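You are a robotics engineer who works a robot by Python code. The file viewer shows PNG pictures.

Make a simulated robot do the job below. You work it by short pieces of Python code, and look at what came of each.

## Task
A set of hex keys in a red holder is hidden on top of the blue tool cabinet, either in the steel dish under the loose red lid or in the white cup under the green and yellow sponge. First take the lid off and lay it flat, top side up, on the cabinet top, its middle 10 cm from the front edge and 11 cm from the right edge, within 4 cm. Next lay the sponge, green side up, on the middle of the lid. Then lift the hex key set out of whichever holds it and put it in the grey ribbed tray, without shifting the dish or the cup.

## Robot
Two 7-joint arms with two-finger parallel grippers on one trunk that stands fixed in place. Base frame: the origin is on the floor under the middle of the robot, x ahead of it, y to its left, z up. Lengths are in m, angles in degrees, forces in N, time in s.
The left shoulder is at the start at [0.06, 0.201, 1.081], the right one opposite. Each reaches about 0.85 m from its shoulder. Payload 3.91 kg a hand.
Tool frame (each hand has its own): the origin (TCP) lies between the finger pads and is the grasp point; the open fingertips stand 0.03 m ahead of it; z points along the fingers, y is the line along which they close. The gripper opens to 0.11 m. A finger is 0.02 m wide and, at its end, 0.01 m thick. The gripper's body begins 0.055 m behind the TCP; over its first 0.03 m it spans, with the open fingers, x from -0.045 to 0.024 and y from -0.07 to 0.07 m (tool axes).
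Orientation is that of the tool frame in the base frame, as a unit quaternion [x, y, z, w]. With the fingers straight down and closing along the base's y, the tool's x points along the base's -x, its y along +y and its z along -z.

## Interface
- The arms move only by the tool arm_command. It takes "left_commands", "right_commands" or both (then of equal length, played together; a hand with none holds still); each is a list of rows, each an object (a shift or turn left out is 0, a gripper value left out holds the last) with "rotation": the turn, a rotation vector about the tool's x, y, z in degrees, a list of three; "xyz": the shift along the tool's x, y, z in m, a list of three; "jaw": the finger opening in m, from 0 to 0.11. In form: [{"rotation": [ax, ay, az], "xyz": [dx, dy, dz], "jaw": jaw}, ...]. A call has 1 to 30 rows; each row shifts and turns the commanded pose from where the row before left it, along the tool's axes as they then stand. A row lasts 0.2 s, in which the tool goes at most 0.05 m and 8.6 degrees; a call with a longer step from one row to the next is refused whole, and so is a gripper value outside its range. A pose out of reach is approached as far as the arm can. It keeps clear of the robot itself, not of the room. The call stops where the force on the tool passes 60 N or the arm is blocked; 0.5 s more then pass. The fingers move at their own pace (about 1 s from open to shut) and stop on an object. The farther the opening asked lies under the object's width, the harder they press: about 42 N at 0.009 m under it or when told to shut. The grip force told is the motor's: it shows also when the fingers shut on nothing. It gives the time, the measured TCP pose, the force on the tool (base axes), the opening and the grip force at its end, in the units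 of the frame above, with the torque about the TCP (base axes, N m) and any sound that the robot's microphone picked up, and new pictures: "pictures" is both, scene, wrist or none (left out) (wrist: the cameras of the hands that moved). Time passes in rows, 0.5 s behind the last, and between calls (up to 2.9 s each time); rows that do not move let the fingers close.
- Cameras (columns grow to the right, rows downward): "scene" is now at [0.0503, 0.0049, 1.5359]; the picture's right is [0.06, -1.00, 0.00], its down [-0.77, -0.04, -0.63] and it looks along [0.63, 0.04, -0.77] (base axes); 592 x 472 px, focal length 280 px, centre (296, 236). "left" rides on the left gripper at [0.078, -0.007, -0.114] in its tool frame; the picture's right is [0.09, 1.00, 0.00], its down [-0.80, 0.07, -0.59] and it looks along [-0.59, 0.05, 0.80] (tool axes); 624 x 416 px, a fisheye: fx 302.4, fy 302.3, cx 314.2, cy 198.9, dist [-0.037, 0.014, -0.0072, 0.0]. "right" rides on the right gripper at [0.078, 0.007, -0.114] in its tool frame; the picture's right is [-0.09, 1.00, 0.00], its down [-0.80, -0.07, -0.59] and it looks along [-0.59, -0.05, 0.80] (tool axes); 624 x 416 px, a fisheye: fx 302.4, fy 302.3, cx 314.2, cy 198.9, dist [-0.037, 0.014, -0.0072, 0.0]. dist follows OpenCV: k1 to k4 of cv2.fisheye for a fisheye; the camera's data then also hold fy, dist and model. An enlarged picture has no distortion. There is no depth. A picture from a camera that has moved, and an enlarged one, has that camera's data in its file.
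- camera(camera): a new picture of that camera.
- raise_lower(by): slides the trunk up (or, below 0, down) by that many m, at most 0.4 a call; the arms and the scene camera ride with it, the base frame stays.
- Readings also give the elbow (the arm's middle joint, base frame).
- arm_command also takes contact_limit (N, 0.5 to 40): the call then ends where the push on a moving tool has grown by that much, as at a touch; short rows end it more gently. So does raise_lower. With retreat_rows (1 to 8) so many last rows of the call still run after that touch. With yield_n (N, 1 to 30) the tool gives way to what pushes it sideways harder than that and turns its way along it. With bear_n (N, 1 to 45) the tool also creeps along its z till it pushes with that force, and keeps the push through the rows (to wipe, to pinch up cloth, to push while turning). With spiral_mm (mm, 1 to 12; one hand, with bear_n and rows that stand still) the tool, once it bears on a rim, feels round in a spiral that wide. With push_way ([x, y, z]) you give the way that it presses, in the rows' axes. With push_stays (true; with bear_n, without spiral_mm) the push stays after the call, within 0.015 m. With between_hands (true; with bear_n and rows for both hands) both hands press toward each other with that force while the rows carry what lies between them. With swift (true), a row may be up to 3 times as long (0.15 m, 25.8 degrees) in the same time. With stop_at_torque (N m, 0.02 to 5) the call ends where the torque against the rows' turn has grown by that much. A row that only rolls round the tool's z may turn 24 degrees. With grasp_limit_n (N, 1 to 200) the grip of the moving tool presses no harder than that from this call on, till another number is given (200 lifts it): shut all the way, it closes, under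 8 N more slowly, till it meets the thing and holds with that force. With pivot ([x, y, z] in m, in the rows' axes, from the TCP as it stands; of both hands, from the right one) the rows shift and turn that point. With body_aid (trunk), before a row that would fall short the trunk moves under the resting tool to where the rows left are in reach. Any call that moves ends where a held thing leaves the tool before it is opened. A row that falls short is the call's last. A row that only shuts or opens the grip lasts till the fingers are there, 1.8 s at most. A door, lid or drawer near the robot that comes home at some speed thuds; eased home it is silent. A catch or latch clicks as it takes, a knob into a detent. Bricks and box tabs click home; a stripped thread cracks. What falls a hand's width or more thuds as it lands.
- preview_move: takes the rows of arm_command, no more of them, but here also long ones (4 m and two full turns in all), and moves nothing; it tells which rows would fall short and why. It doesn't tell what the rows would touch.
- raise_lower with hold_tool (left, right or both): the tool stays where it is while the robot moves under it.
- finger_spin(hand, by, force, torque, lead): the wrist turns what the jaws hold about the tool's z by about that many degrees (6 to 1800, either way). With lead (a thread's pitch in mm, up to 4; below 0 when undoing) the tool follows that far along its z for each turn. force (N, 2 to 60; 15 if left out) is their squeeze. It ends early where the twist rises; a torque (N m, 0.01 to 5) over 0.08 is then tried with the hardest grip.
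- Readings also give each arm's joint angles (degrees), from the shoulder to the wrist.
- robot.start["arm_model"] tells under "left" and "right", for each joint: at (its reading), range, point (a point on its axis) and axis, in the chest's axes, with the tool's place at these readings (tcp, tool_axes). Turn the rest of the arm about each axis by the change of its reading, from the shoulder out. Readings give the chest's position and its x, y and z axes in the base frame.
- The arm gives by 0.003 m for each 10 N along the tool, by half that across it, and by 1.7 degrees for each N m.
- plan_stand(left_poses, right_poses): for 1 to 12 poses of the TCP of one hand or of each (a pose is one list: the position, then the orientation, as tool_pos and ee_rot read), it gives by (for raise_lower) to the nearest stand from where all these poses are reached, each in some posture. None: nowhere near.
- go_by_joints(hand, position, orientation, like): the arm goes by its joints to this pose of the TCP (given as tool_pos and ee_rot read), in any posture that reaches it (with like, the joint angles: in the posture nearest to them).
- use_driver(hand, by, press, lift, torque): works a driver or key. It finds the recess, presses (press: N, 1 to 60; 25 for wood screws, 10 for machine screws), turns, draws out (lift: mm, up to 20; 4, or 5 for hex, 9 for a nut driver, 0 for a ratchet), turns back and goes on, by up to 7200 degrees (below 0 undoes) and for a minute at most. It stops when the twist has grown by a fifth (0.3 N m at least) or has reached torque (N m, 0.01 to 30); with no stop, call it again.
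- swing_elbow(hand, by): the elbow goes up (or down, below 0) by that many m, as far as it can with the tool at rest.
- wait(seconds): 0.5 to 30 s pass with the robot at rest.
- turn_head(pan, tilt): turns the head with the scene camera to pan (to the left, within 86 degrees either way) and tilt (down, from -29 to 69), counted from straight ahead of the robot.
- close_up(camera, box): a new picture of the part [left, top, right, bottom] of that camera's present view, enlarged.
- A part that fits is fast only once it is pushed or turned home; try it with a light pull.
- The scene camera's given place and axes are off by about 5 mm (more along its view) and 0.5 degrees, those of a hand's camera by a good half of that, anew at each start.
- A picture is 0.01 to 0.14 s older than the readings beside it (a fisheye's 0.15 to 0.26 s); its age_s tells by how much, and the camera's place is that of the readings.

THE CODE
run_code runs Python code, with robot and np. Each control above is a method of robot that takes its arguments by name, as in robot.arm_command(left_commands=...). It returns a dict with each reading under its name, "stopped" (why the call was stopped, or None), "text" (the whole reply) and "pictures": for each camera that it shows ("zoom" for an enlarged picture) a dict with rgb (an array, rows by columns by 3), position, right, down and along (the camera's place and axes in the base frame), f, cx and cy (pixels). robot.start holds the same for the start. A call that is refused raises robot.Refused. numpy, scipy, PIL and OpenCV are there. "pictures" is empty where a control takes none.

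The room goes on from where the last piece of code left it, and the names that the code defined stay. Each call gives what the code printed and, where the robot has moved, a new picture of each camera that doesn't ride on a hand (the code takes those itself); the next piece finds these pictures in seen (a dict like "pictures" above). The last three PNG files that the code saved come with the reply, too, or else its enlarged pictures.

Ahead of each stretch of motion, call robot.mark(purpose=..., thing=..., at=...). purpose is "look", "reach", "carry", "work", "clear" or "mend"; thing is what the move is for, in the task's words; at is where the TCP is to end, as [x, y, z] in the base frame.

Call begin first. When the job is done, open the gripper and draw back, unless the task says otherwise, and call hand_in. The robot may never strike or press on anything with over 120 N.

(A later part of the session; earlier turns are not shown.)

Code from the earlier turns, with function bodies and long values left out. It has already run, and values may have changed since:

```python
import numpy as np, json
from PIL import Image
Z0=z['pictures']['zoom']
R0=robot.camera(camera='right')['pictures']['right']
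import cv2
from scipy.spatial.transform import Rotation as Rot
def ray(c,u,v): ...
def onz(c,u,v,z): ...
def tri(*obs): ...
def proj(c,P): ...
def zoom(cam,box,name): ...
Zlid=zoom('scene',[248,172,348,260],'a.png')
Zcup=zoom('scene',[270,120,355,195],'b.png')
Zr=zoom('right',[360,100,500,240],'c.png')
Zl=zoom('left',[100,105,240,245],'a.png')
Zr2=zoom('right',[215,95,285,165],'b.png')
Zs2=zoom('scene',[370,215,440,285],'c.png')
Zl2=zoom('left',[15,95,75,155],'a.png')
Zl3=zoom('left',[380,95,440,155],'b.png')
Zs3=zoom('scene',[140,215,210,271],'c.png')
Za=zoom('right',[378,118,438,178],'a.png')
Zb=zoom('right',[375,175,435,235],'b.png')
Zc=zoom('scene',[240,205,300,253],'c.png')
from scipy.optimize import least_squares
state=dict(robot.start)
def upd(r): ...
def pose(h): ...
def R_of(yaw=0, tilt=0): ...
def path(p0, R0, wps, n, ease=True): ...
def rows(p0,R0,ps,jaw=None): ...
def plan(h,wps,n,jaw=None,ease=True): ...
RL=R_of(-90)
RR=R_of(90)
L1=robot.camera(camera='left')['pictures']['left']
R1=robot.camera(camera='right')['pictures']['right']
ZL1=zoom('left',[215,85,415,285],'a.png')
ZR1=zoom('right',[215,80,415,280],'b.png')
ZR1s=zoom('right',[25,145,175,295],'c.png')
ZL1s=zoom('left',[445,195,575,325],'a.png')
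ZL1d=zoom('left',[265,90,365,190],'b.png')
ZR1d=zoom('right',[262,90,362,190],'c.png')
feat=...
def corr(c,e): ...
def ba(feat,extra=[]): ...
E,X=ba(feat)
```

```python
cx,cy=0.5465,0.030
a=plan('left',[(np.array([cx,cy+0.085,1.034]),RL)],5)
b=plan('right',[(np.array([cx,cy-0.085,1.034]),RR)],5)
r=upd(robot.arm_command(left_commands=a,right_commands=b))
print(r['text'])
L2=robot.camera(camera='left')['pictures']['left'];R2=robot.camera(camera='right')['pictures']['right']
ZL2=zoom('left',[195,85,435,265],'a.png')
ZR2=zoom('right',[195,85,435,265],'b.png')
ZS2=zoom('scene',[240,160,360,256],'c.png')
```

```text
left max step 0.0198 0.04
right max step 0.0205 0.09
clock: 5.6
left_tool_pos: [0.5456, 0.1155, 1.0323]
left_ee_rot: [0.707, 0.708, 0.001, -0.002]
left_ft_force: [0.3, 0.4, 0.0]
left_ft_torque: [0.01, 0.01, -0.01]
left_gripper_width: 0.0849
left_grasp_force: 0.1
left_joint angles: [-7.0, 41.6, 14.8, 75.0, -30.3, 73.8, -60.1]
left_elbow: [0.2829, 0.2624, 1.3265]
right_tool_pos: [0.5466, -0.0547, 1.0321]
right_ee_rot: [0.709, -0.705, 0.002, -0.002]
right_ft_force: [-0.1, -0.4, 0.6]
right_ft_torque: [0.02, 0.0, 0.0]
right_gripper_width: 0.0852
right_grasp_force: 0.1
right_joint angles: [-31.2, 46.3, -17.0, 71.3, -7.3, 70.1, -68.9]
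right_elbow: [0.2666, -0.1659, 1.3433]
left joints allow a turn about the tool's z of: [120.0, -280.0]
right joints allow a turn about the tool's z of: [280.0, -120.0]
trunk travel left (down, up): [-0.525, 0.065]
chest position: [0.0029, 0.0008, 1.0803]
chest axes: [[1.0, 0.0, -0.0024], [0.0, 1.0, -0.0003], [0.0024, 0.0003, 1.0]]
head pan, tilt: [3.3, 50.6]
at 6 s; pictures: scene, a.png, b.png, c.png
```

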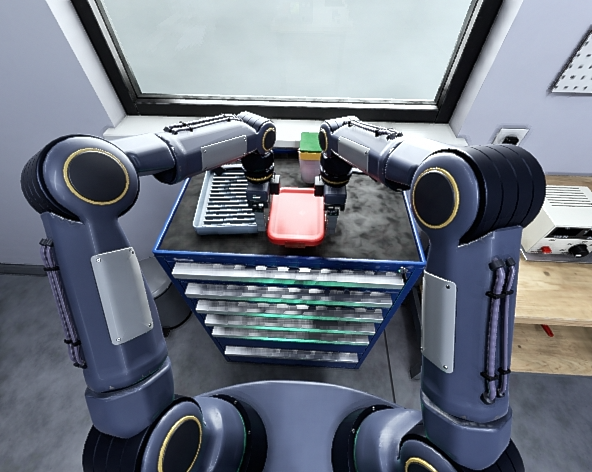

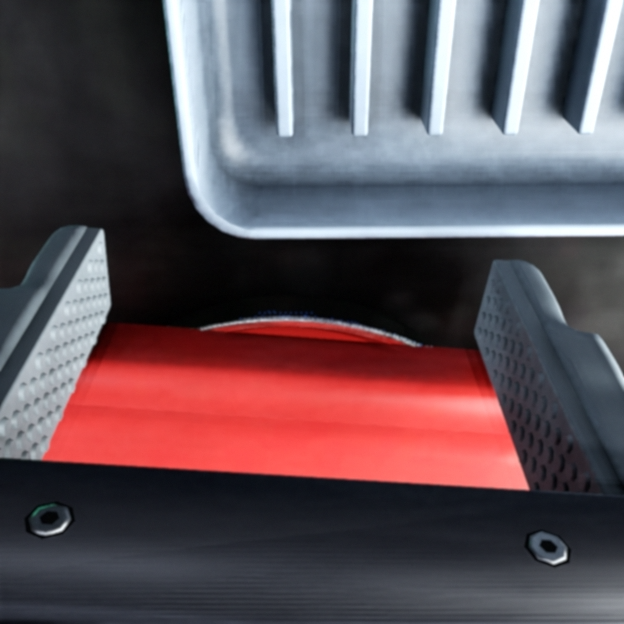

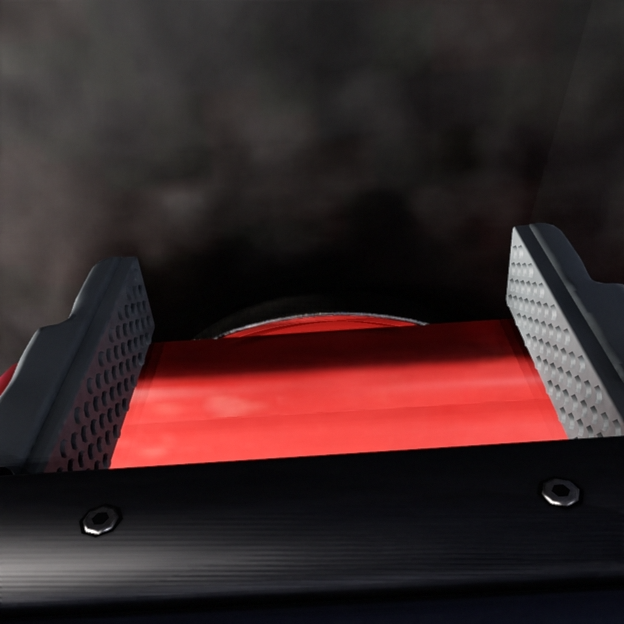

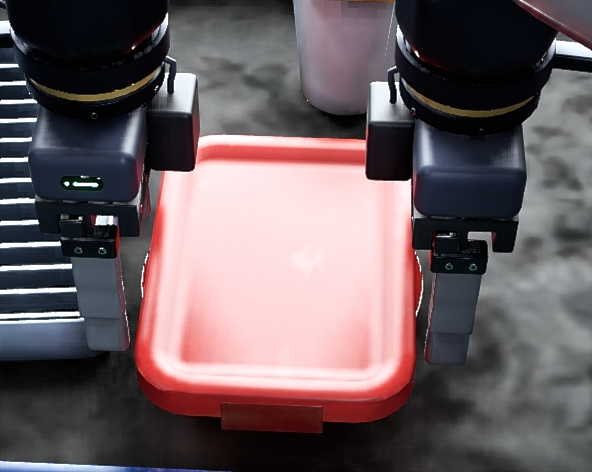

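```python
robot.mark(purpose='reach',thing='red lid',at=[cx,cy-0.079,1.033])
still=[{'xyz':[0,0,0]} for _ in range(5)]
r=upd(robot.arm_command(left_commands=still,right_commands=still,between_hands=True,bear_n=6,pivot=[-0.085,0,0.02]))
print(r['text'])
ZL3=zoom('left',[195,85,435,265],'a.png')
ZR3=zoom('right',[195,85,435,265],'b.png')
ZS3=zoom('scene',[240,160,360,256],'c.png')
```

```text
clock: 6.7
left_tool_pos: [0.5469, 0.1106, 1.0354]
left_ee_rot: [0.705, 0.709, 0.003, -0.004]
left_ft_force: [0.3, 7.5, 1.8]
left_mean force: [0.42, 2.64, 0.58]
left_ft_torque: [0.14, 0.02, 0.01]
left_gripper_width: 0.0849
left_grasp_force: 0.0
left_joint angles: [-7.8, 42.1, 14.7, 74.5, -30.5, 74.2, -59.3]
left_elbow: [0.2844, 0.2585, 1.3258]
right_tool_pos: [0.5469, -0.0494, 1.0316]
right_ee_rot: [0.708, -0.706, 0.003, 0.001]
right_ft_force: [-1.5, -6.6, -0.4]
right_mean force: [-0.02, -2.26, -0.05]
right_ft_torque: [-0.1, -0.05, 0.04]
right_gripper_width: 0.0853
right_grasp_force: 0.3
right_joint angles: [-31.7, 47.0, -16.9, 70.5, -7.5, 70.4, -68.1]
right_elbow: [0.2696, -0.155, 1.3429]
left joints allow a turn about the tool's z of: [120.0, -280.0]
right joints allow a turn about the tool's z of: [270.0, -120.0]
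trunk travel left (down, up): [-0.525, 0.065]
chest position: [0.0029, 0.0008, 1.0804]
chest axes: [[1.0, 0.0, -0.0024], [0.0, 1.0, -0.0003], [0.0024, 0.0003, 1.0]]
head pan, tilt: [3.3, 50.6]
at 7 s; pictures: scene, a.png, b.png, c.png
```

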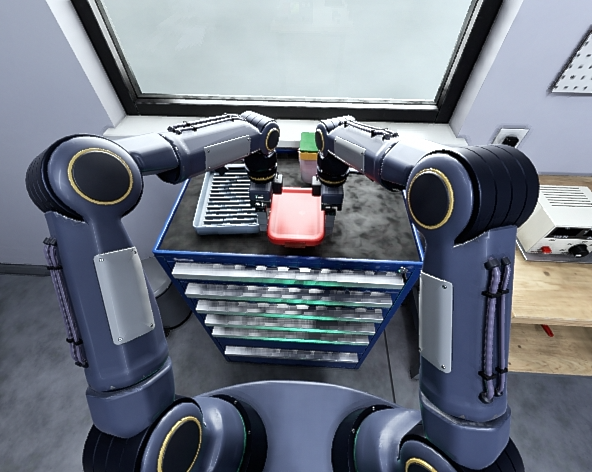

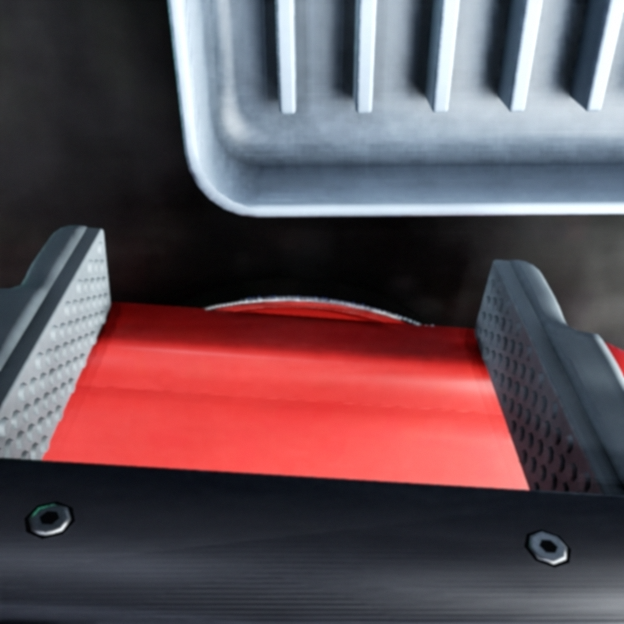

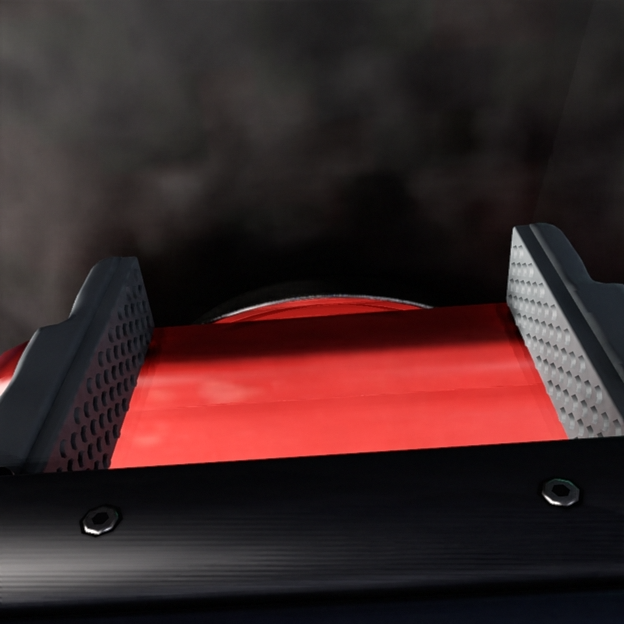

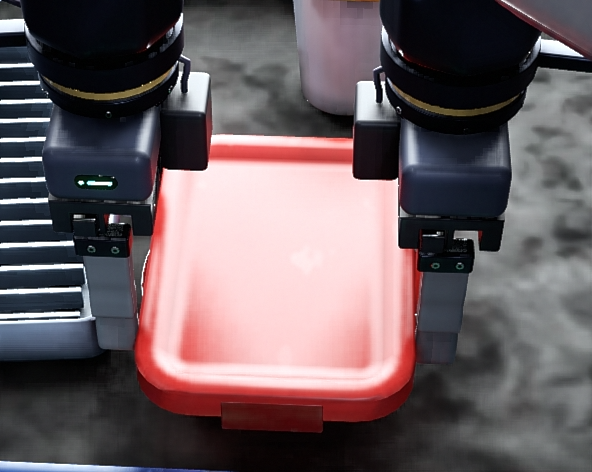

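```python
def projN(c,P):
    q=P-np.array(c['position']);x,y,z=q@c['right'],q@c['down'],q@c['along']
    if c.get('model')=='fisheye':
        r=np.hypot(x,y)+1e-12;t=np.arctan2(r,z);k=c['dist'];td=t*(1+k[0]*t**2+k[1]*t**4+k[2]*t**6+k[3]*t**8)
        return c['cx']+c['f']*td*x/r,c['cy']+c['fy']*td*y/r
    return c['cx']+c['f']*x/z,c['cy']+c['f']*y/z
def ortho(c,x0,x1,y0,y1,z,res=0.001):
    xs=np.arange(x1,x0,-res);ys=np.arange(y1,y0,-res);XX,YY=np.meshgrid(xs,ys,indexing='ij')
    u,v=projN(c,np.stack([XX,YY,np.full_like(XX,z)],-1))
    return cv2.remap(np.ascontiguousarray(c['rgb']),u.astype('f4'),v.astype('f4'),cv2.INTER_CUBIC)
def hp(im):
    g=im.astype('f4').mean(2);g=cv2.GaussianBlur(g,(0,0),1.5)-cv2.GaussianBlur(g,(0,0),8);return (g-g.mean())/g.std()
for z in np.arange(0.945,0.98,0.003):
    A=[hp(ortho(corr(c,E[k]),0.50,0.62,-0.19,-0.09,z)) for k,c in (('s',Z0),('r',R0),('r',R1),('r',R2))]
    print(round(z,3),[round(float((A[i]*A[j]).mean()),2) for i,j in ((0,1),(0,2),(1,2),(1,3),(2,3))])
robot.mark(purpose='carry',thing='red lid',at=[0.552,-0.248,1.003])
def both(dwps,n,**kw):
    pl,Rl=pose('left');pr,Rr=pose('right')
    a=plan('left',[(pl+d,Rl) for d in map(np.array,dwps)],n);b=plan('right',[(pr+d,Rr) for d in map(np.array,dwps)],n)
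    mid=(pl+pr)/2+[0,0,-0.02]
    return upd(robot.arm_command(left_commands=a,right_commands=b,between_hands=True,bear_n=7,pivot=[float(x) for x in Rr.inv().apply(mid-pr)],**kw))
r=both([[0,0,0.035]],5)
print(r['text'])
ZL4=zoom('left',[195,85,435,265],'a.png')
ZR4=zoom('right',[195,85,435,265],'b.png')
ZS4=zoom('scene',[240,160,360,256],'c.png')
```

```text
0.945 [0.52, -0.06, 0.0, 0.09, -0.14]
0.948 [0.62, -0.04, 0.03, 0.11, -0.14]
0.951 [0.7, -0.02, 0.05, 0.13, -0.13]
0.954 [0.79, 0.01, 0.07, 0.15, -0.13]
0.957 [0.85, 0.04, 0.08, 0.16, -0.12]
0.96 [0.86, 0.06, 0.07, 0.16, -0.12]
0.963 [0.86, 0.06, 0.06, 0.14, -0.11]
0.966 [0.82, 0.04, 0.05, 0.12, -0.1]
0.969 [0.76, 0.02, 0.04, 0.1, -0.09]
0.972 [0.7, 0.01, 0.03, 0.07, -0.08]
0.975 [0.61, -0.01, 0.01, 0.04, -0.07]
0.978 [0.52, -0.01, -0.0, 0.01, -0.06]
left max step 0.0103 0.0
right max step 0.0103 0.0
clock: 8.1
left_tool_pos: [0.5448, 0.1095, 1.069]
left_ee_rot: [0.705, 0.709, 0.003, -0.005]
left_ft_force: [-0.2, 8.1, -1.1]
left_ft_torque: [0.14, 0.0, -0.09]
left_gripper_width: 0.0849
left_grasp_force: 0.1
left_joint angles: [-9.1, 40.4, 15.2, 70.9, -29.6, 79.5, -60.3]
left_elbow: [0.2776, 0.2579, 1.3358]
right_tool_pos: [0.5477, -0.0498, 1.0666]
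right_ee_rot: [0.708, -0.706, 0.005, 0.001]
right_ft_force: [0.4, -8.2, -0.5]
right_ft_torque: [-0.12, 0.03, 0.03]
right_gripper_width: 0.0853
right_grasp_force: 0.8
right_joint angles: [-32.4, 45.3, -16.7, 66.9, -7.8, 76.0, -68.0]
right_elbow: [0.2617, -0.1622, 1.3502]
left joints allow a turn about the tool's z of: [120.0, -280.0]
right joints allow a turn about the tool's z of: [270.0, -120.0]
trunk travel left (down, up): [-0.525, 0.065]
chest position: [0.003, 0.0008, 1.0803]
chest axes: [[1.0, 0.0, -0.0025], [0.0, 1.0, -0.0003], [0.0025, 0.0003, 1.0]]
head pan, tilt: [3.3, 50.6]
at 8 s; pictures: scene, a.png, b.png, c.png
```

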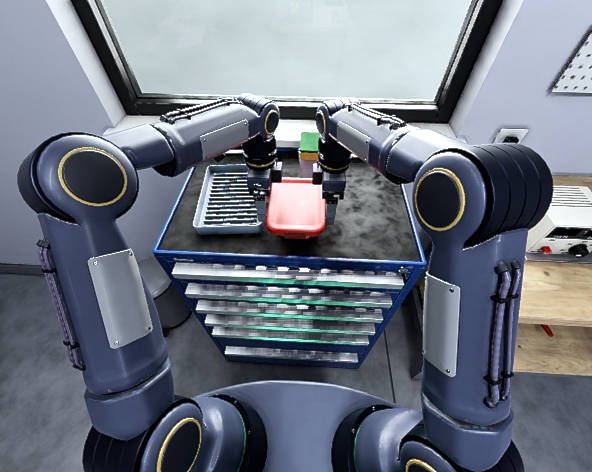

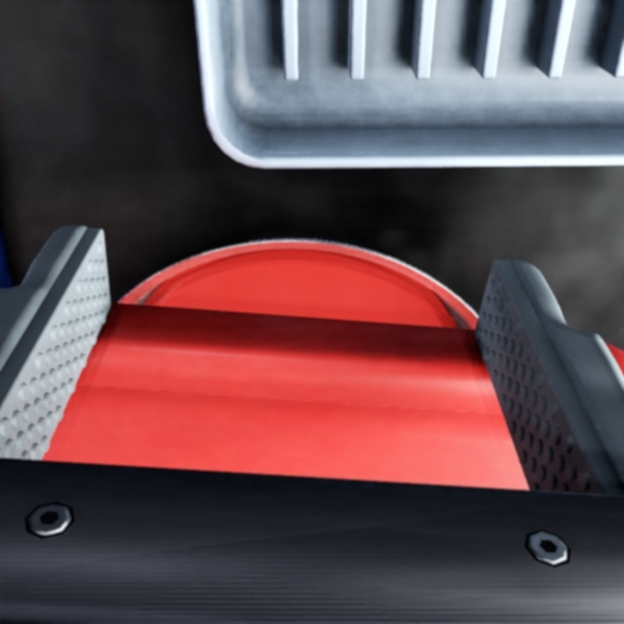

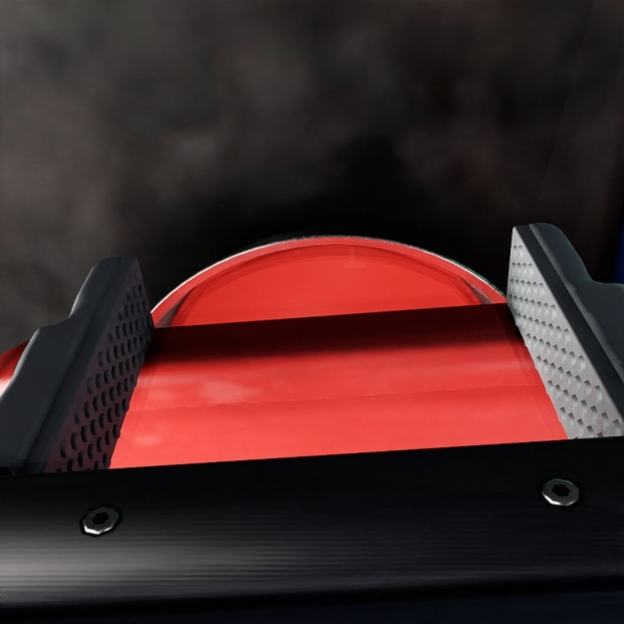

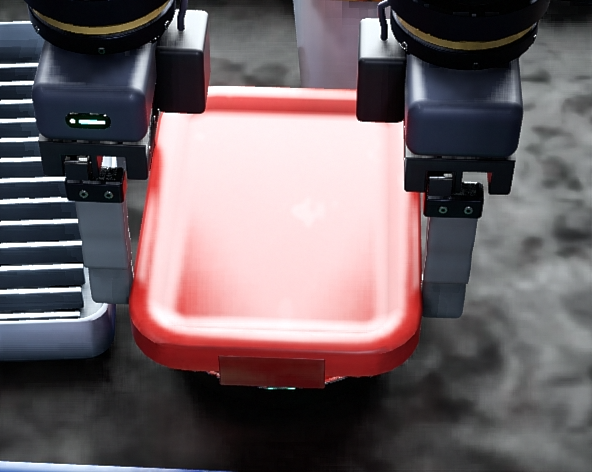

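```python
r=both([[0.001,-0.14,0.0],[0.002,-0.195,-0.022],[0.002,-0.205,-0.058]],15)
print(r['text'])
ZL5=zoom('left',[195,25,435,265],'a.png')
ZR5=zoom('right',[195,25,435,265],'b.png')
ZS5=zoom('scene',[250,150,430,294],'c.png')
```

```text
left max step 0.0222 0.0
right max step 0.0222 0.0
clock: 11.6
left_tool_pos: [0.5474, -0.121, 1.0122]
left_ee_rot: [0.708, 0.706, 0.002, 0.0]
left_ft_force: [0.4, -0.3, -0.5]
left_ft_torque: [0.01, 0.04, 0.01]
left_gripper_width: 0.0849
left_grasp_force: 0.0
left_joint angles: [-30.3, 66.4, 14.8, 46.8, -29.9, 82.0, -44.5]
left_elbow: [0.3263, 0.101, 1.2646]
right_tool_pos: [0.5468, -0.2315, 1.0062]
right_ee_rot: [0.709, -0.705, 0.001, -0.002]
right_ft_force: [0.4, 0.4, -0.1]
right_ft_torque: [0.01, -0.01, 0.03]
right_gripper_width: 0.0852
right_grasp_force: 0.1
right_joint angles: [-13.3, 38.0, -17.8, 78.6, -10.2, 64.4, -86.8]
right_elbow: [0.2608, -0.2474, 1.3498]
left joints allow a turn about the tool's z of: [130.0, -150.0]
right joints allow a turn about the tool's z of: [150.0, -100.0]
trunk travel left (down, up): [-0.525, 0.065]
chest position: [0.0025, -0.0009, 1.0814]
chest axes: [[1.0, 0.0, -0.0025], [0.0, 1.0, 0.0009], [0.0025, -0.0009, 1.0]]
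head pan, tilt: [3.3, 50.6]
at 12 s; pictures: scene, a.png, b.png, c.png
```

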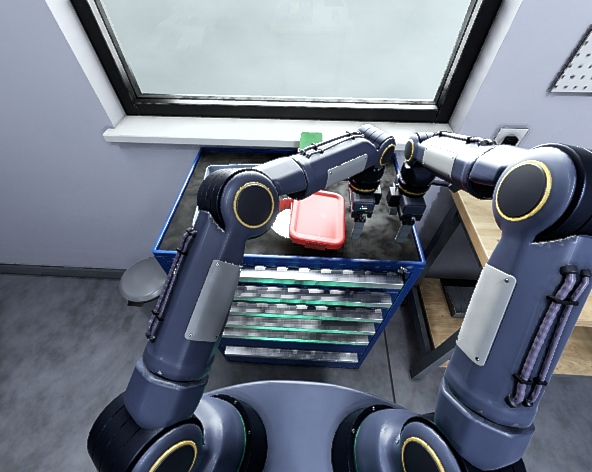

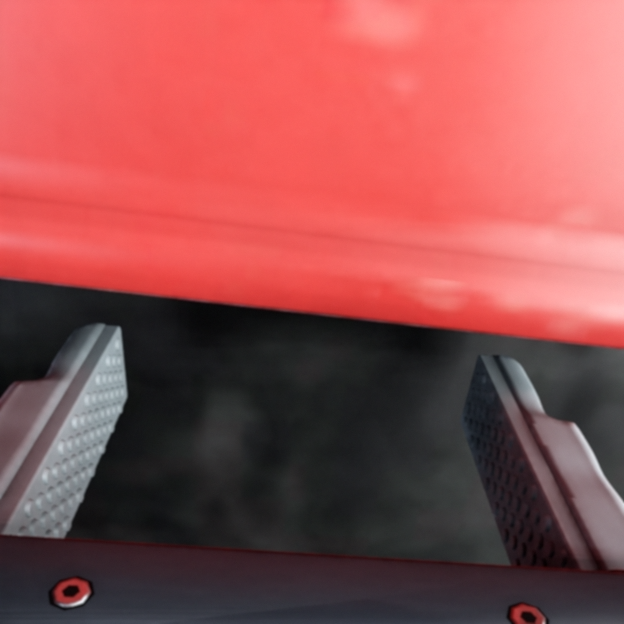

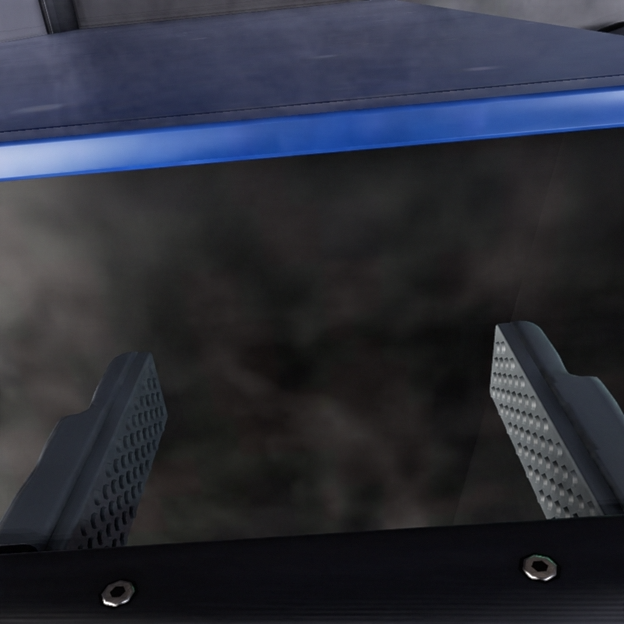

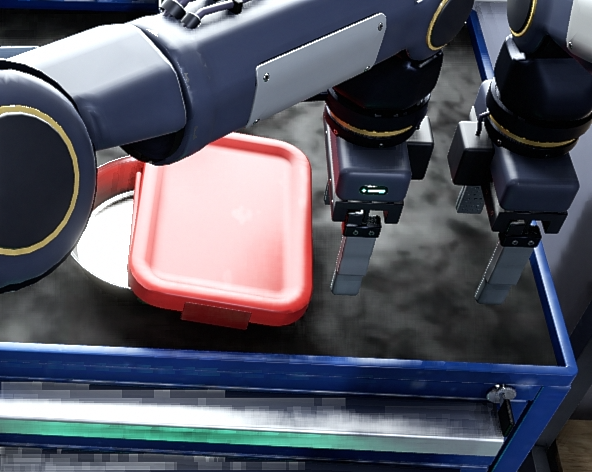

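```python
S5=seen['scene']
L5=robot.camera(camera='left')['pictures']['left'];R5=robot.camera(camera='right')['pictures']['right']
Image.fromarray(L5['rgb']).save('a.png');Image.fromarray(R5['rgb']).save('b.png')
ZS5b=zoom('scene',[262,180,362,260],'c.png')
```

```text
at 12 s; pictures: a.png, b.png, c.png
```

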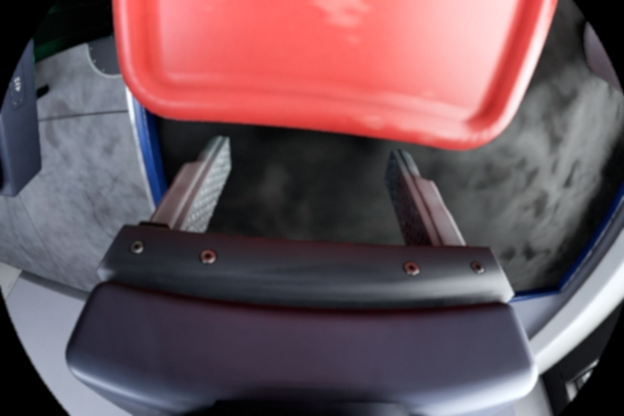

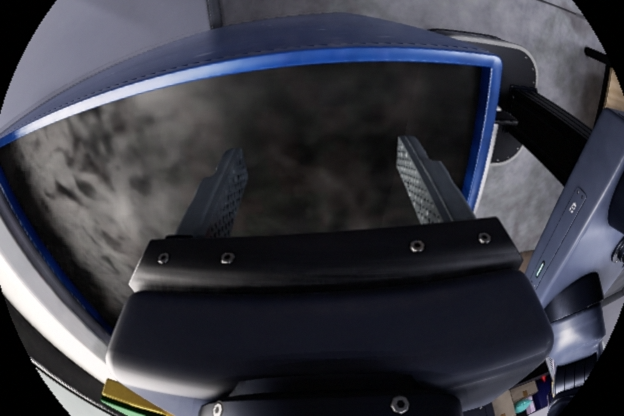

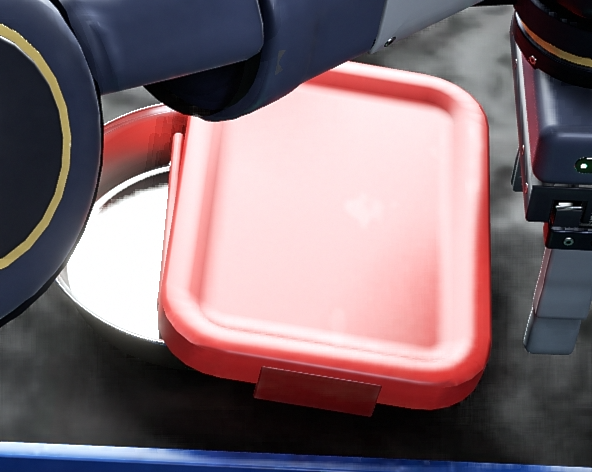

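```python
C0=np.array([0.5465,0.030,1.003])
obs=[('s',ZS5b,362,209,'spot'),('l',ZL5,378,22,'spot'),('s',ZS5b,264,367,'tabTL'),('s',ZS5b,382,386,'tabTR'),('s',ZS5b,374,416,'tabBR'),('s',ZS5b,254,398,'tabBL'),('s',ZS5b,338,320,'spot2')]
def lidfit(obs,x0,level=False):
    def res(x):
        Rm=Rot.from_rotvec(x[3:]);o=[]
        for k,c,u,v,n in obs:
            cc=corr(c,E[k]);P=x[:3]+Rm.apply(X[n]-C0);o+=list((proj(cc,P)-[u,v])/c['f']*np.linalg.norm(P-cc['position'])/0.001)
        if level:o+=list(x[3:5]/0.002)+[(x[2]-level)/0.001]
        return np.array(o)
    s=least_squares(res,x0);print(s.x[:3],np.degrees(s.x[3:]),s.fun.round(1));return s.x
lidfit(obs,[0.546,-0.03,1.003,0,0,0]);xl=lidfit(obs,[0.546,-0.03,1.003,0,0,0],level=1.003)
cs=corr(ZS5b,E['s']);cl=corr(ZL5,E['l'])
print('right edge',onz(cl,0,278,1.018),onz(cl,300,315,1.018),onz(cl,624,348,1.018))
print('left edge',onz(cs,162,280,1.018),onz(cs,187,125,1.018),'right',onz(cs,489,130,1.018),onz(cs,492,330,1.018))
def circ(P):
    P=np.array(P)[:,:2];A=np.c_[2*P,np.ones(len(P))];s=np.linalg.lstsq(A,(P**2).sum(1),rcond=None)[0];return s[:2],np.sqrt(s[2]+s[0]**2+s[1]**2)
pts=[onz(cs,*uv,1.003) for uv in [(57,277),(80,306),(120,330),(160,341),(104,126),(130,112),(160,104)]]
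print('dish now',circ(pts),[round(float(np.hypot(p[0]-0.5465,p[1]-0.030)),4) for p in pts])
Zd=zoom('scene',[268,192,308,242],'a.png')
```

```text
[ 0.5521 -0.031   0.9926] [ 2.8593  0.4116 -6.3256] [ 6.3  0.5  0.7 -4.5 -0.7 -0.4 -0.9 -0.2  0.1 -0.2  1.2 -0.7  1.   1.4]
[ 0.5485 -0.0313  0.9994] [ 0.0157 -0.0385 -6.6293] [ 6.6 -2.  -3.1 -5.  -1.4 -0.5 -0.9 -1.5  1.  -1.3  1.4 -0.7  0.7  0.2
  0.1 -0.3 -3.6]
right edge [ 0.4933 -0.0875  1.018 ] [ 0.5443 -0.09    1.018 ] [ 0.6035 -0.0917  1.018 ]
left edge [0.4953 0.0457 1.018 ] [0.5874 0.0411 1.018 ] right [ 0.5916 -0.0937  1.018 ] [ 0.476  -0.0888  1.018 ]
dish now (array([0.5469, 0.0295]), np.float64(0.0741976667178547)) [0.0731, 0.0742, 0.074, 0.0731, 0.0737, 0.0748, 0.0744]
at 12 s; pictures: a.png
```

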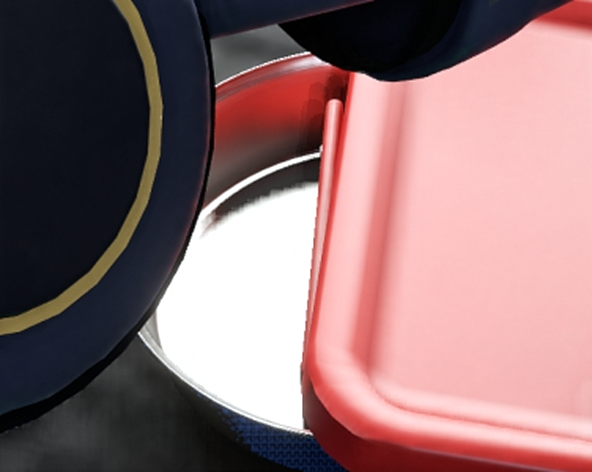

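```python
ZL5b=zoom('left',[100,0,280,160],'a.png');ZL5c=zoom('left',[390,0,570,160],'b.png')
cd=corr(Zd,E['s'])
for z in (0.97,0.985,1.0,1.015): print(z,onz(cd,333,100,z),onz(cd,313,280,z),onz(cd,302,390,z))
ZS5c=zoom('scene',[285,215,350,260],'c.png')
```

```text
0.97 [0.6313 0.0489 0.97  ] [0.5574 0.0498 0.97  ] [0.5163 0.05   0.97  ]
0.985 [0.6159 0.0477 0.985 ] [0.5439 0.0486 0.985 ] [0.504  0.0487 0.985 ]
1.0 [0.6004 0.0465 1.    ] [0.5305 0.0473 1.    ] [0.4916 0.0475 1.    ]
1.015 [0.585  0.0453 1.015 ] [0.517  0.0461 1.015 ] [0.4792 0.0462 1.015 ]
at 12 s; pictures: a.png, b.png, c.png
```

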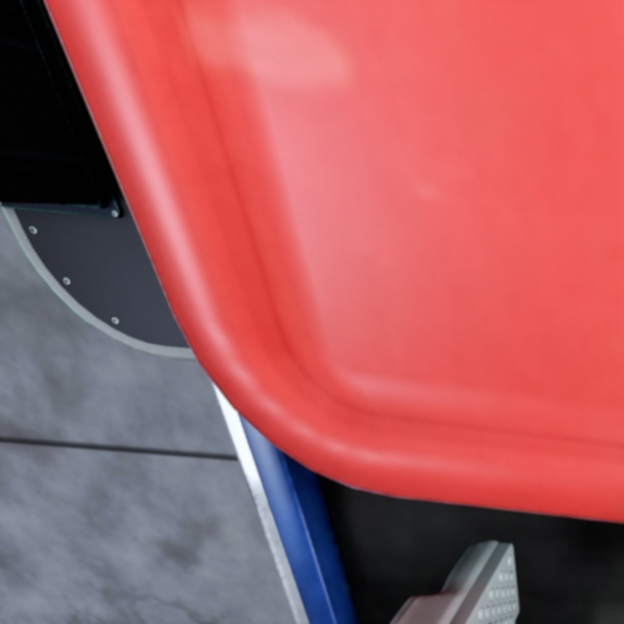

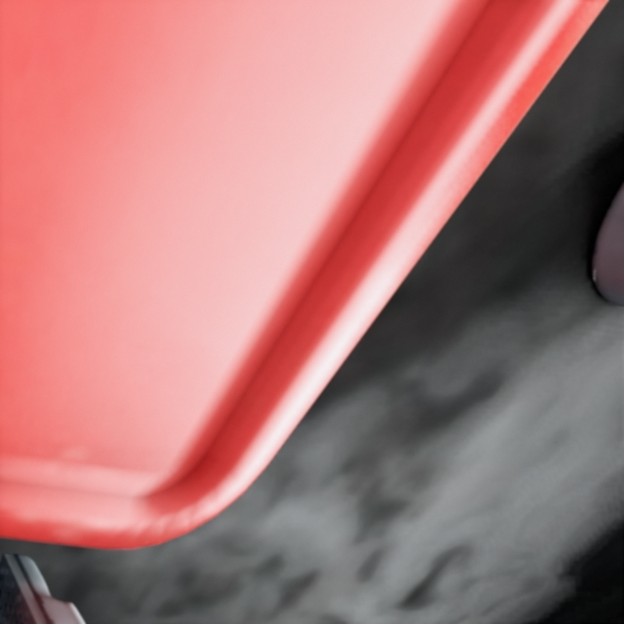

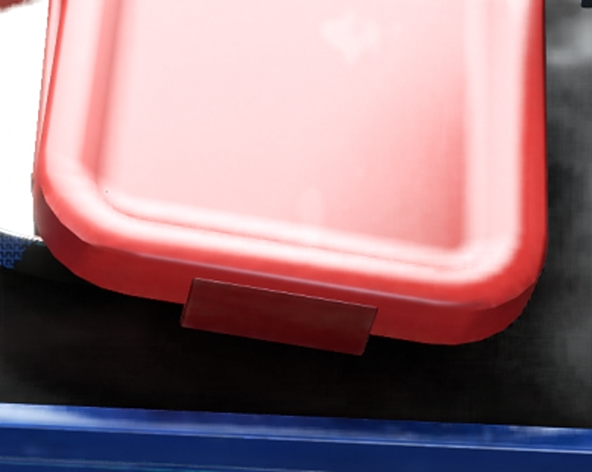

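```python
def lidfit2(pts,lines,x0,free=None):
    def res(x):
        Rm=Rot.from_rotvec(x[3:6]);o=[]
        for k,c,u,v,n in pts:
            cc=corr(c,E[k]);P=x[:3]+Rm.apply(X[n]-C0);o+=list((proj(cc,P)-[u,v])/c['f']*np.linalg.norm(P-cc['position'])/0.0015)
        for k,c,u,v,p,d in lines:
            oo,dd=ray(corr(c,E[k]),u,v);P=x[:3]+Rm.apply(p);D=Rm.apply(d);n=np.cross(dd,D);n/=np.linalg.norm(n);o.append((P-oo)@n/0.001)
        return np.array(o)
    s=least_squares(res,x0);print(s.x[:3],np.degrees(s.x[3:]),s.fun.round(1));return s.x
hw,hl,ht=0.068,0.0905,0.016
ex,ey=[1,0,0],[0,1,0]
lines=[('l',ZL5,0,278,[0,-hw,ht],ex),('l',ZL5,624,348,[0,-hw,ht],ex),('l',ZL5b,45,0,[-hl,0,ht],ey),('l',ZL5b,190,345,[-hl,0,ht],ey),('l',ZL5c,607,0,[hl,0,ht],ey),('l',ZL5c,265,470,[hl,0,ht],ey),
('s',ZS5b,489,130,[0,-hw,ht],ex),('s',ZS5b,492,330,[0,-hw,ht],ex),('s',ZS5b,162,280,[0,hw,ht],ex),('s',ZS5b,187,125,[0,hw,ht],ex)]
pts=obs+[('l',ZL5b,280,52,'spot2')]
xl=lidfit2(pts,lines,[0.546,-0.03,1.0,0.1,0,0])
Rm=Rot.from_rotvec(xl[3:])
for n,p in dict(Lb=[0,.07,0],Lt=[0,.07,.016],Rb=[0,-.07,0],Rt=[0,-.07,.016]).items(): print(n,xl[:3]+Rm.apply(p))
print('spot',tri((corr(ZS5b,E['s']),362,209),(corr(ZL5,E['l']),378,22)),'spot2',tri((corr(ZS5b,E['s']),338,320),(corr(ZL5b,E['l']),280,52)))
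```

```text
[ 0.5514 -0.0261  0.9963] [ 7.206  -0.7554 -2.4914] [ 1.5 -1.   1.1 -7.4  0.8 -0.1  0.5 -0.2  0.3 -0.5  1.1 -0.5  1.   0.7
 -1.4 -2.5 -0.8  0.4  1.4  0.8 -0.5 -0.3  1.7  1.3  3.6  2.9]
Lb [0.5544 0.0433 1.0051]
Lt [0.5541 0.0413 1.021 ]
Rb [ 0.5484 -0.0955  0.9875]
Rt [ 0.5482 -0.0975  1.0034]
spot (array([ 0.5534, -0.0426,  1.0037]), [0.0046, 0.0046]) spot2 (array([ 0.4857, -0.029 ,  1.0081]), [0.0016, 0.0016])
at 12 s; pictures: none, as the robot has not moved
```

```python
yaw=-2.5
RL2=R_of(-90+yaw);RR2=R_of(90+yaw)
robot.mark(purpose='mend',thing='red lid',at=[0.548,-0.107,1.019])
a=plan('left',[(np.array([0.548,-0.108,1.058]),RL2),(np.array([0.551,-0.02,1.074]),RL2),(np.array([0.5545,0.060,1.064]),RL2)],10,jaw=0.075)
b=[{'xyz':[0,0,0]}]*3+plan('right',[(np.array([0.548,-0.116,1.019]),RR2)],7)
r=upd(robot.arm_command(left_commands=a,right_commands=b))
print(r['text'])
L6=robot.camera(camera='left')['pictures']['left'];R6=robot.camera(camera='right')['pictures']['right']
ZL6=zoom('left',[195,45,435,265],'a.png')
ZR6=zoom('right',[195,85,435,265],'b.png')
ZS6=zoom('scene',[255,165,375,261],'c.png')
```

```text
left max step 0.0352 1.28
right max step 0.0247 0.6
clock: 14.1
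left_tool_pos: [0.5533, 0.0615, 1.063]
left_ee_rot: [0.721, 0.693, 0.001, 0.003]
left_ft_force: [-0.4, -0.7, -0.7]
left_ft_torque: [0.02, -0.01, 0.02]
left_gripper_width: 0.0748
left_grasp_force: 0.0
left_joint angles: [-13.8, 44.9, 14.6, 66.9, -28.9, 79.4, -59.4]
left_elbow: [0.2925, 0.2294, 1.3246]
right_tool_pos: [0.5495, -0.1168, 1.0202]
right_ee_rot: [-0.692, 0.722, 0.0, 0.0]
right_ft_force: [0.0, -0.7, 0.0]
right_ft_torque: [0.0, -0.01, -0.03]
right_gripper_width: 0.0852
right_grasp_force: 0.0
right_joint angles: [-24.5, 42.8, -15.8, 75.4, -9.7, 67.5, -71.1]
right_elbow: [0.2689, -0.1969, 1.3484]
left joints allow a turn about the tool's z of: [120.0, -270.0]
right joints allow a turn about the tool's z of: [280.0, -120.0]
trunk travel left (down, up): [-0.525, 0.065]
chest position: [0.0027, -0.0005, 1.0806]
chest axes: [[1.0, 0.0, -0.0025], [0.0, 1.0, 0.0], [0.0025, 0.0, 1.0]]
head pan, tilt: [3.3, 50.6]
at 14 s; pictures: scene, a.png, b.png, c.png
```

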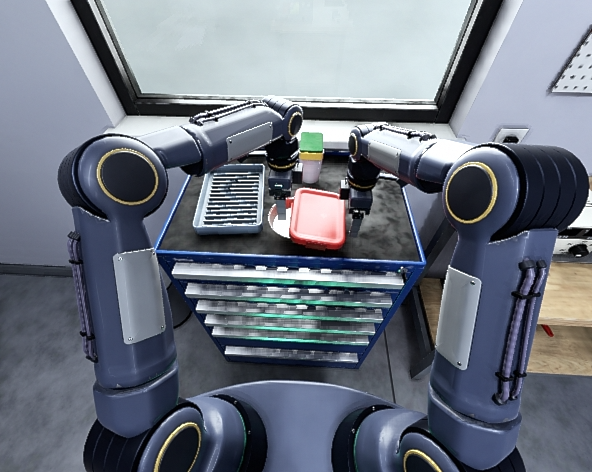

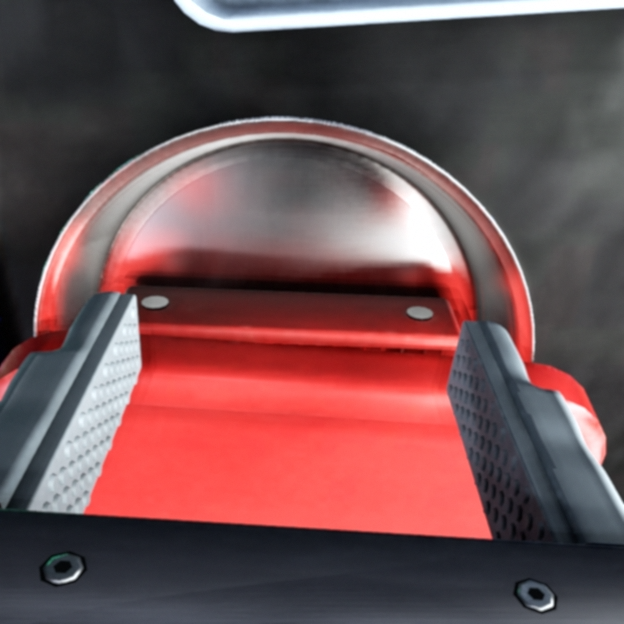

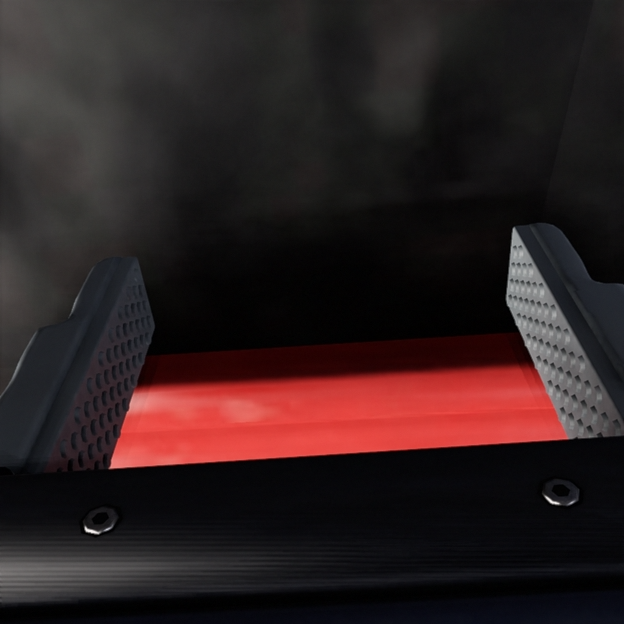

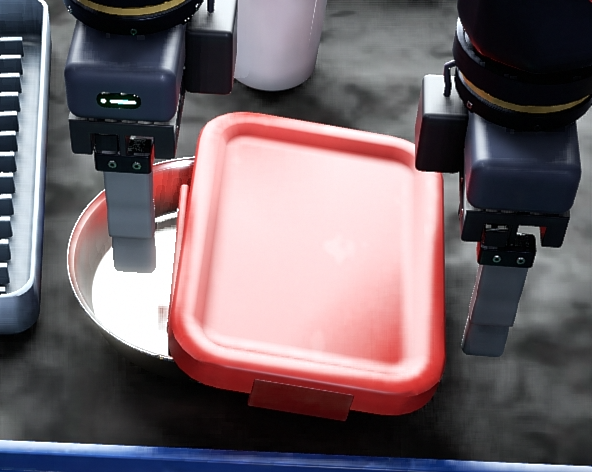

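```python
Zh=zoom('left',[240,130,390,200],'a.png')
cl=corr(ZL6,E['l']);cs=corr(ZS6,E['s']);cr=corr(ZR6,E['r'])
print('holder back top',tri((cs,181,185),(cl,457,340)))
for y in (0.046,0.049,0.052):
    out=[]
    for uv in [(135,285),(440,297),(154,302),(420,313),(300,330),(300,343)]:
        o,d=ray(cl,*uv);out.append(o+d*(y-o[1])/d[1])
    print(y,np.array(out).round(4).tolist())
print('left skirt bottom',onz(cl,150,337,1.005),onz(cl,450,356,1.005))
print('right skirt bottom',onz(cr,150,356,0.9875),onz(cr,515,332,0.9875))
```

```text
holder back top (array([0.5981, 0.0478, 1.0022]), [0.0001, 0.0001])
0.046 [[0.4982, 0.046, 0.9693], [0.5989, 0.046, 0.9695], [0.5066, 0.046, 0.9813], [0.5905, 0.046, 0.982], [0.5525, 0.046, 0.9964], [0.5525, 0.046, 1.0043]]
0.049 [[0.4999, 0.049, 0.9759], [0.5973, 0.049, 0.976], [0.508, 0.049, 0.9875], [0.5892, 0.049, 0.9882], [0.5524, 0.049, 1.0021], [0.5525, 0.049, 1.0098]]
0.052 [[0.5016, 0.052, 0.9825], [0.5958, 0.052, 0.9826], [0.5094, 0.052, 0.9937], [0.5879, 0.052, 0.9943], [0.5523, 0.052, 1.0078], [0.5524, 0.052, 1.0153]]
left skirt bottom [0.5098 0.0465 1.005 ] [0.5963 0.0439 1.005 ]
right skirt bottom [ 0.593  -0.0964  0.9875] [ 0.4995 -0.0915  0.9875]
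at 14 s; pictures: a.png
```

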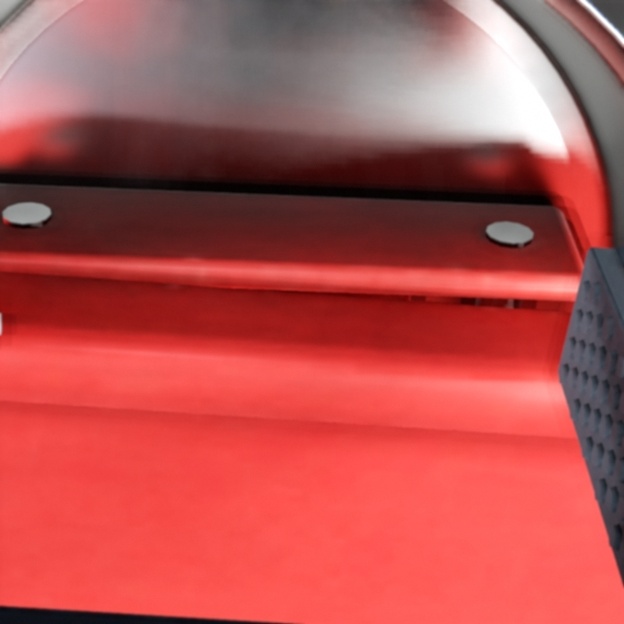

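```python
a=plan('left',[(np.array([0.554,0.0605,1.0355]),RL2)],4)
b=plan('right',[(np.array([0.548,-0.112,1.0185]),RR2)],4)
r=upd(robot.arm_command(left_commands=a,right_commands=b))
print(pose('left')[0],pose('right')[0],state['left_ft_force'],state['right_ft_force'])
pl,Rl=pose('left');pr,Rr=pose('right');mid=(pl+pr)/2+[0,0,-0.02]
r=upd(robot.arm_command(left_commands=still+still[:2],right_commands=still+still[:2],between_hands=True,bear_n=18,pivot=[float(x) for x in Rr.inv().apply(mid-pr)]))
print(r['text'])
ZL7=zoom('left',[195,45,435,265],'a.png')
ZR7=zoom('right',[195,85,435,265],'b.png')
ZS7=zoom('scene',[255,165,375,261],'c.png')
```

```text
left max step 0.01 0.16
right max step 0.0019 0.03
[0.5549 0.0618 1.0353] [ 0.5483 -0.1116  1.018 ] [0.6, -0.5, -0.3] [-0.8, -0.9, -0.5]
clock: 16.9
left_tool_pos: [0.5542, 0.0542, 1.0353]
left_ee_rot: [0.723, 0.69, 0.007, -0.012]
left_ft_force: [1.6, 16.7, 2.1]
left_mean force: [0.54, 12.37, 1.69]
left_ft_torque: [0.49, -0.01, -0.27]
left_gripper_width: 0.0748
left_grasp_force: 0.1
left_joint angles: [-14.6, 47.8, 13.6, 67.7, -30.2, 77.2, -58.0]
left_elbow: [0.3009, 0.2213, 1.3169]
right_tool_pos: [0.5482, -0.1031, 1.0186]
right_ee_rot: [-0.69, 0.724, -0.005, -0.009]
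right_ft_force: [-1.1, -19.0, 0.2]
right_mean force: [-0.45, -12.62, 0.54]
right_ft_torque: [-0.29, 0.01, 0.24]
right_gripper_width: 0.0853
right_grasp_force: 0.5
right_joint angles: [-25.9, 44.0, -15.8, 74.5, -10.3, 68.2, -69.1]
right_elbow: [0.2694, -0.1889, 1.3409]
left joints allow a turn about the tool's z of: [120.0, -270.0]
right joints allow a turn about the tool's z of: [280.0, -120.0]
trunk travel left (down, up): [-0.525, 0.065]
chest position: [0.0026, -0.0006, 1.0806]
chest axes: [[1.0, 0.0, -0.0024], [0.0, 1.0, 0.0001], [0.0024, -0.0001, 1.0]]
head pan, tilt: [3.3, 50.6]
at 17 s; pictures: scene, a.png, b.png, c.png
```

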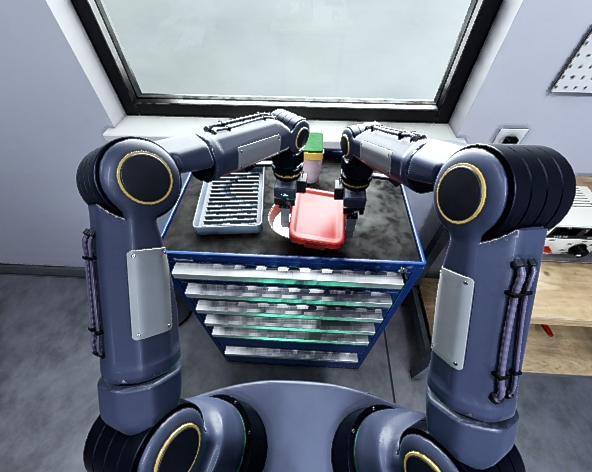

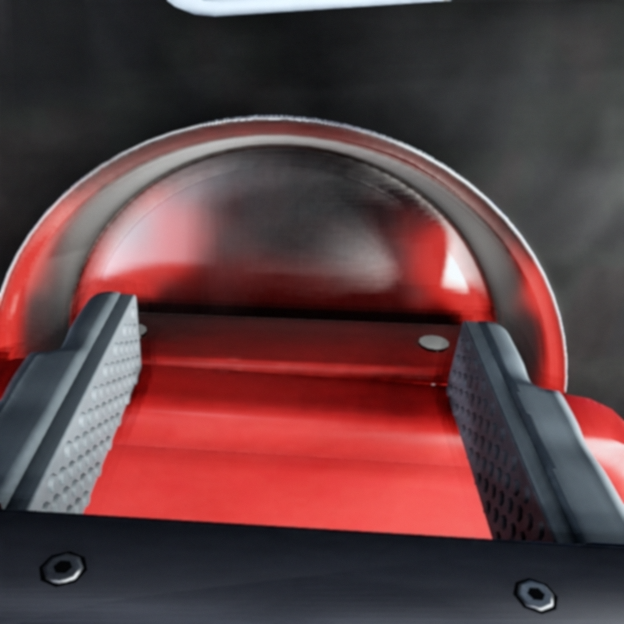

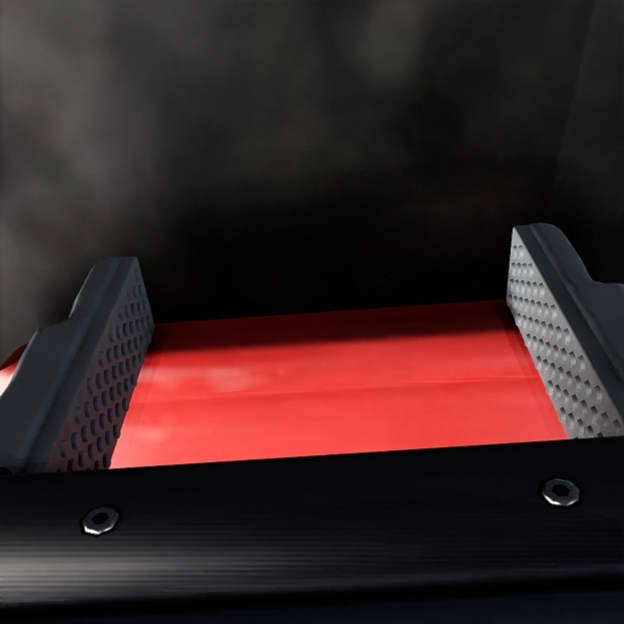

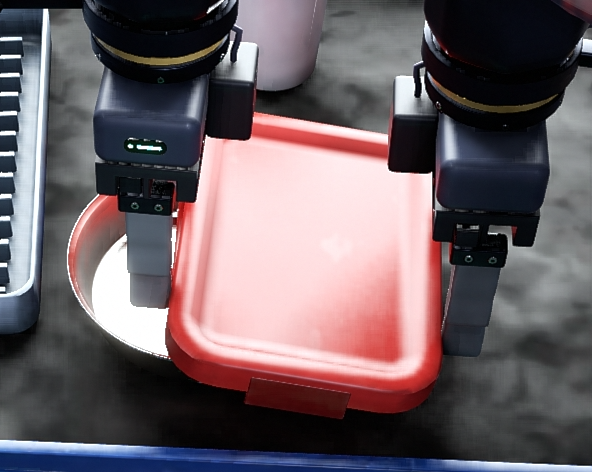

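```python
robot.mark(purpose='carry',thing='red lid',at=[0.546,-0.253,1.003])
pl,Rl=pose('left');pr,Rr=pose('right');mid=(pl+pr)/2+[0,0,-0.02]
n=30
def sm(t): t=np.clip(t,0,1);return t*t*(3-2*t)
k=np.arange(1,n+1)
fy=sm((k-3)/23);fup=sm(k/6);fdn=sm((k-21)/9)
def tr(p,R,zup):
    return [(np.array([p[0]-0.002*a,p[1]-0.150*a,p[2]+(zup-p[2])*b+(1.003-zup)*c]),R) for a,b,c in zip(fy,fup,fdn)]
TL=tr(pl,Rl,1.051);TR=tr(pr,Rr,1.051)
print(np.array([t[0] for t in TL])[[3,5,10,19,21,23,25,27,29]])
r=upd(robot.arm_command(left_commands=rows(pl,Rl,TL),right_commands=rows(pr,Rr,TR),between_hands=True,bear_n=18,pivot=[float(x) for x in Rr.inv().apply(mid-pr)]))
print(r['text'])
ZL8=zoom('left',[195,45,435,265],'a.png')
ZR8=zoom('right',[195,45,435,265],'b.png')
ZS8=zoom('scene',[280,160,430,280],'c.png')
```

```text
[[ 0.5542  0.0534  1.0469]
 [ 0.5541  0.0472  1.051 ]
 [ 0.5536  0.0124  1.051 ]
 [ 0.5525 -0.0705  1.051 ]
 [ 0.5524 -0.0838  1.0494]
 [ 0.5522 -0.0926  1.0386]
 [ 0.5522 -0.0958  1.023 ]
 [ 0.5522 -0.0958  1.0091]
 [ 0.5522 -0.0958  1.003 ]]
clock: 23.2
left_tool_pos: [0.553, -0.0975, 1.0059]
left_ee_rot: [0.725, 0.689, 0.009, -0.011]
left_ft_force: [-0.7, 19.0, 1.0]
left_ft_torque: [0.46, -0.17, -0.37]
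left_gripper_width: 0.0751
left_grasp_force: 1.1
left_joint angles: [-28.6, 65.2, 13.3, 48.8, -29.7, 81.5, -48.8]
left_elbow: [0.327, 0.1122, 1.2663]
right_tool_pos: [0.5452, -0.2543, 1.003]
right_ee_rot: [-0.688, 0.726, -0.009, -0.004]
right_ft_force: [2.5, -19.2, 2.4]
right_ft_torque: [-0.38, -0.29, 0.1]
right_gripper_width: 0.0852
right_grasp_force: 0.6
right_joint angles: [-10.3, 37.3, -16.8, 79.1, -12.3, 63.7, -84.7]
right_elbow: [0.2597, -0.2624, 1.3436]
left joints allow a turn about the tool's z of: [130.0, -240.0]
right joints allow a turn about the tool's z of: [300.0, -100.0]
trunk travel left (down, up): [-0.525, 0.065]
chest position: [0.0027, -0.0016, 1.0801]
chest axes: [[1.0, 0.0, -0.0022], [0.0, 1.0, 0.0006], [0.0022, -0.0006, 1.0]]
head pan, tilt: [3.3, 50.6]
at 23 s; pictures: scene, a.png, b.png, c.png
```

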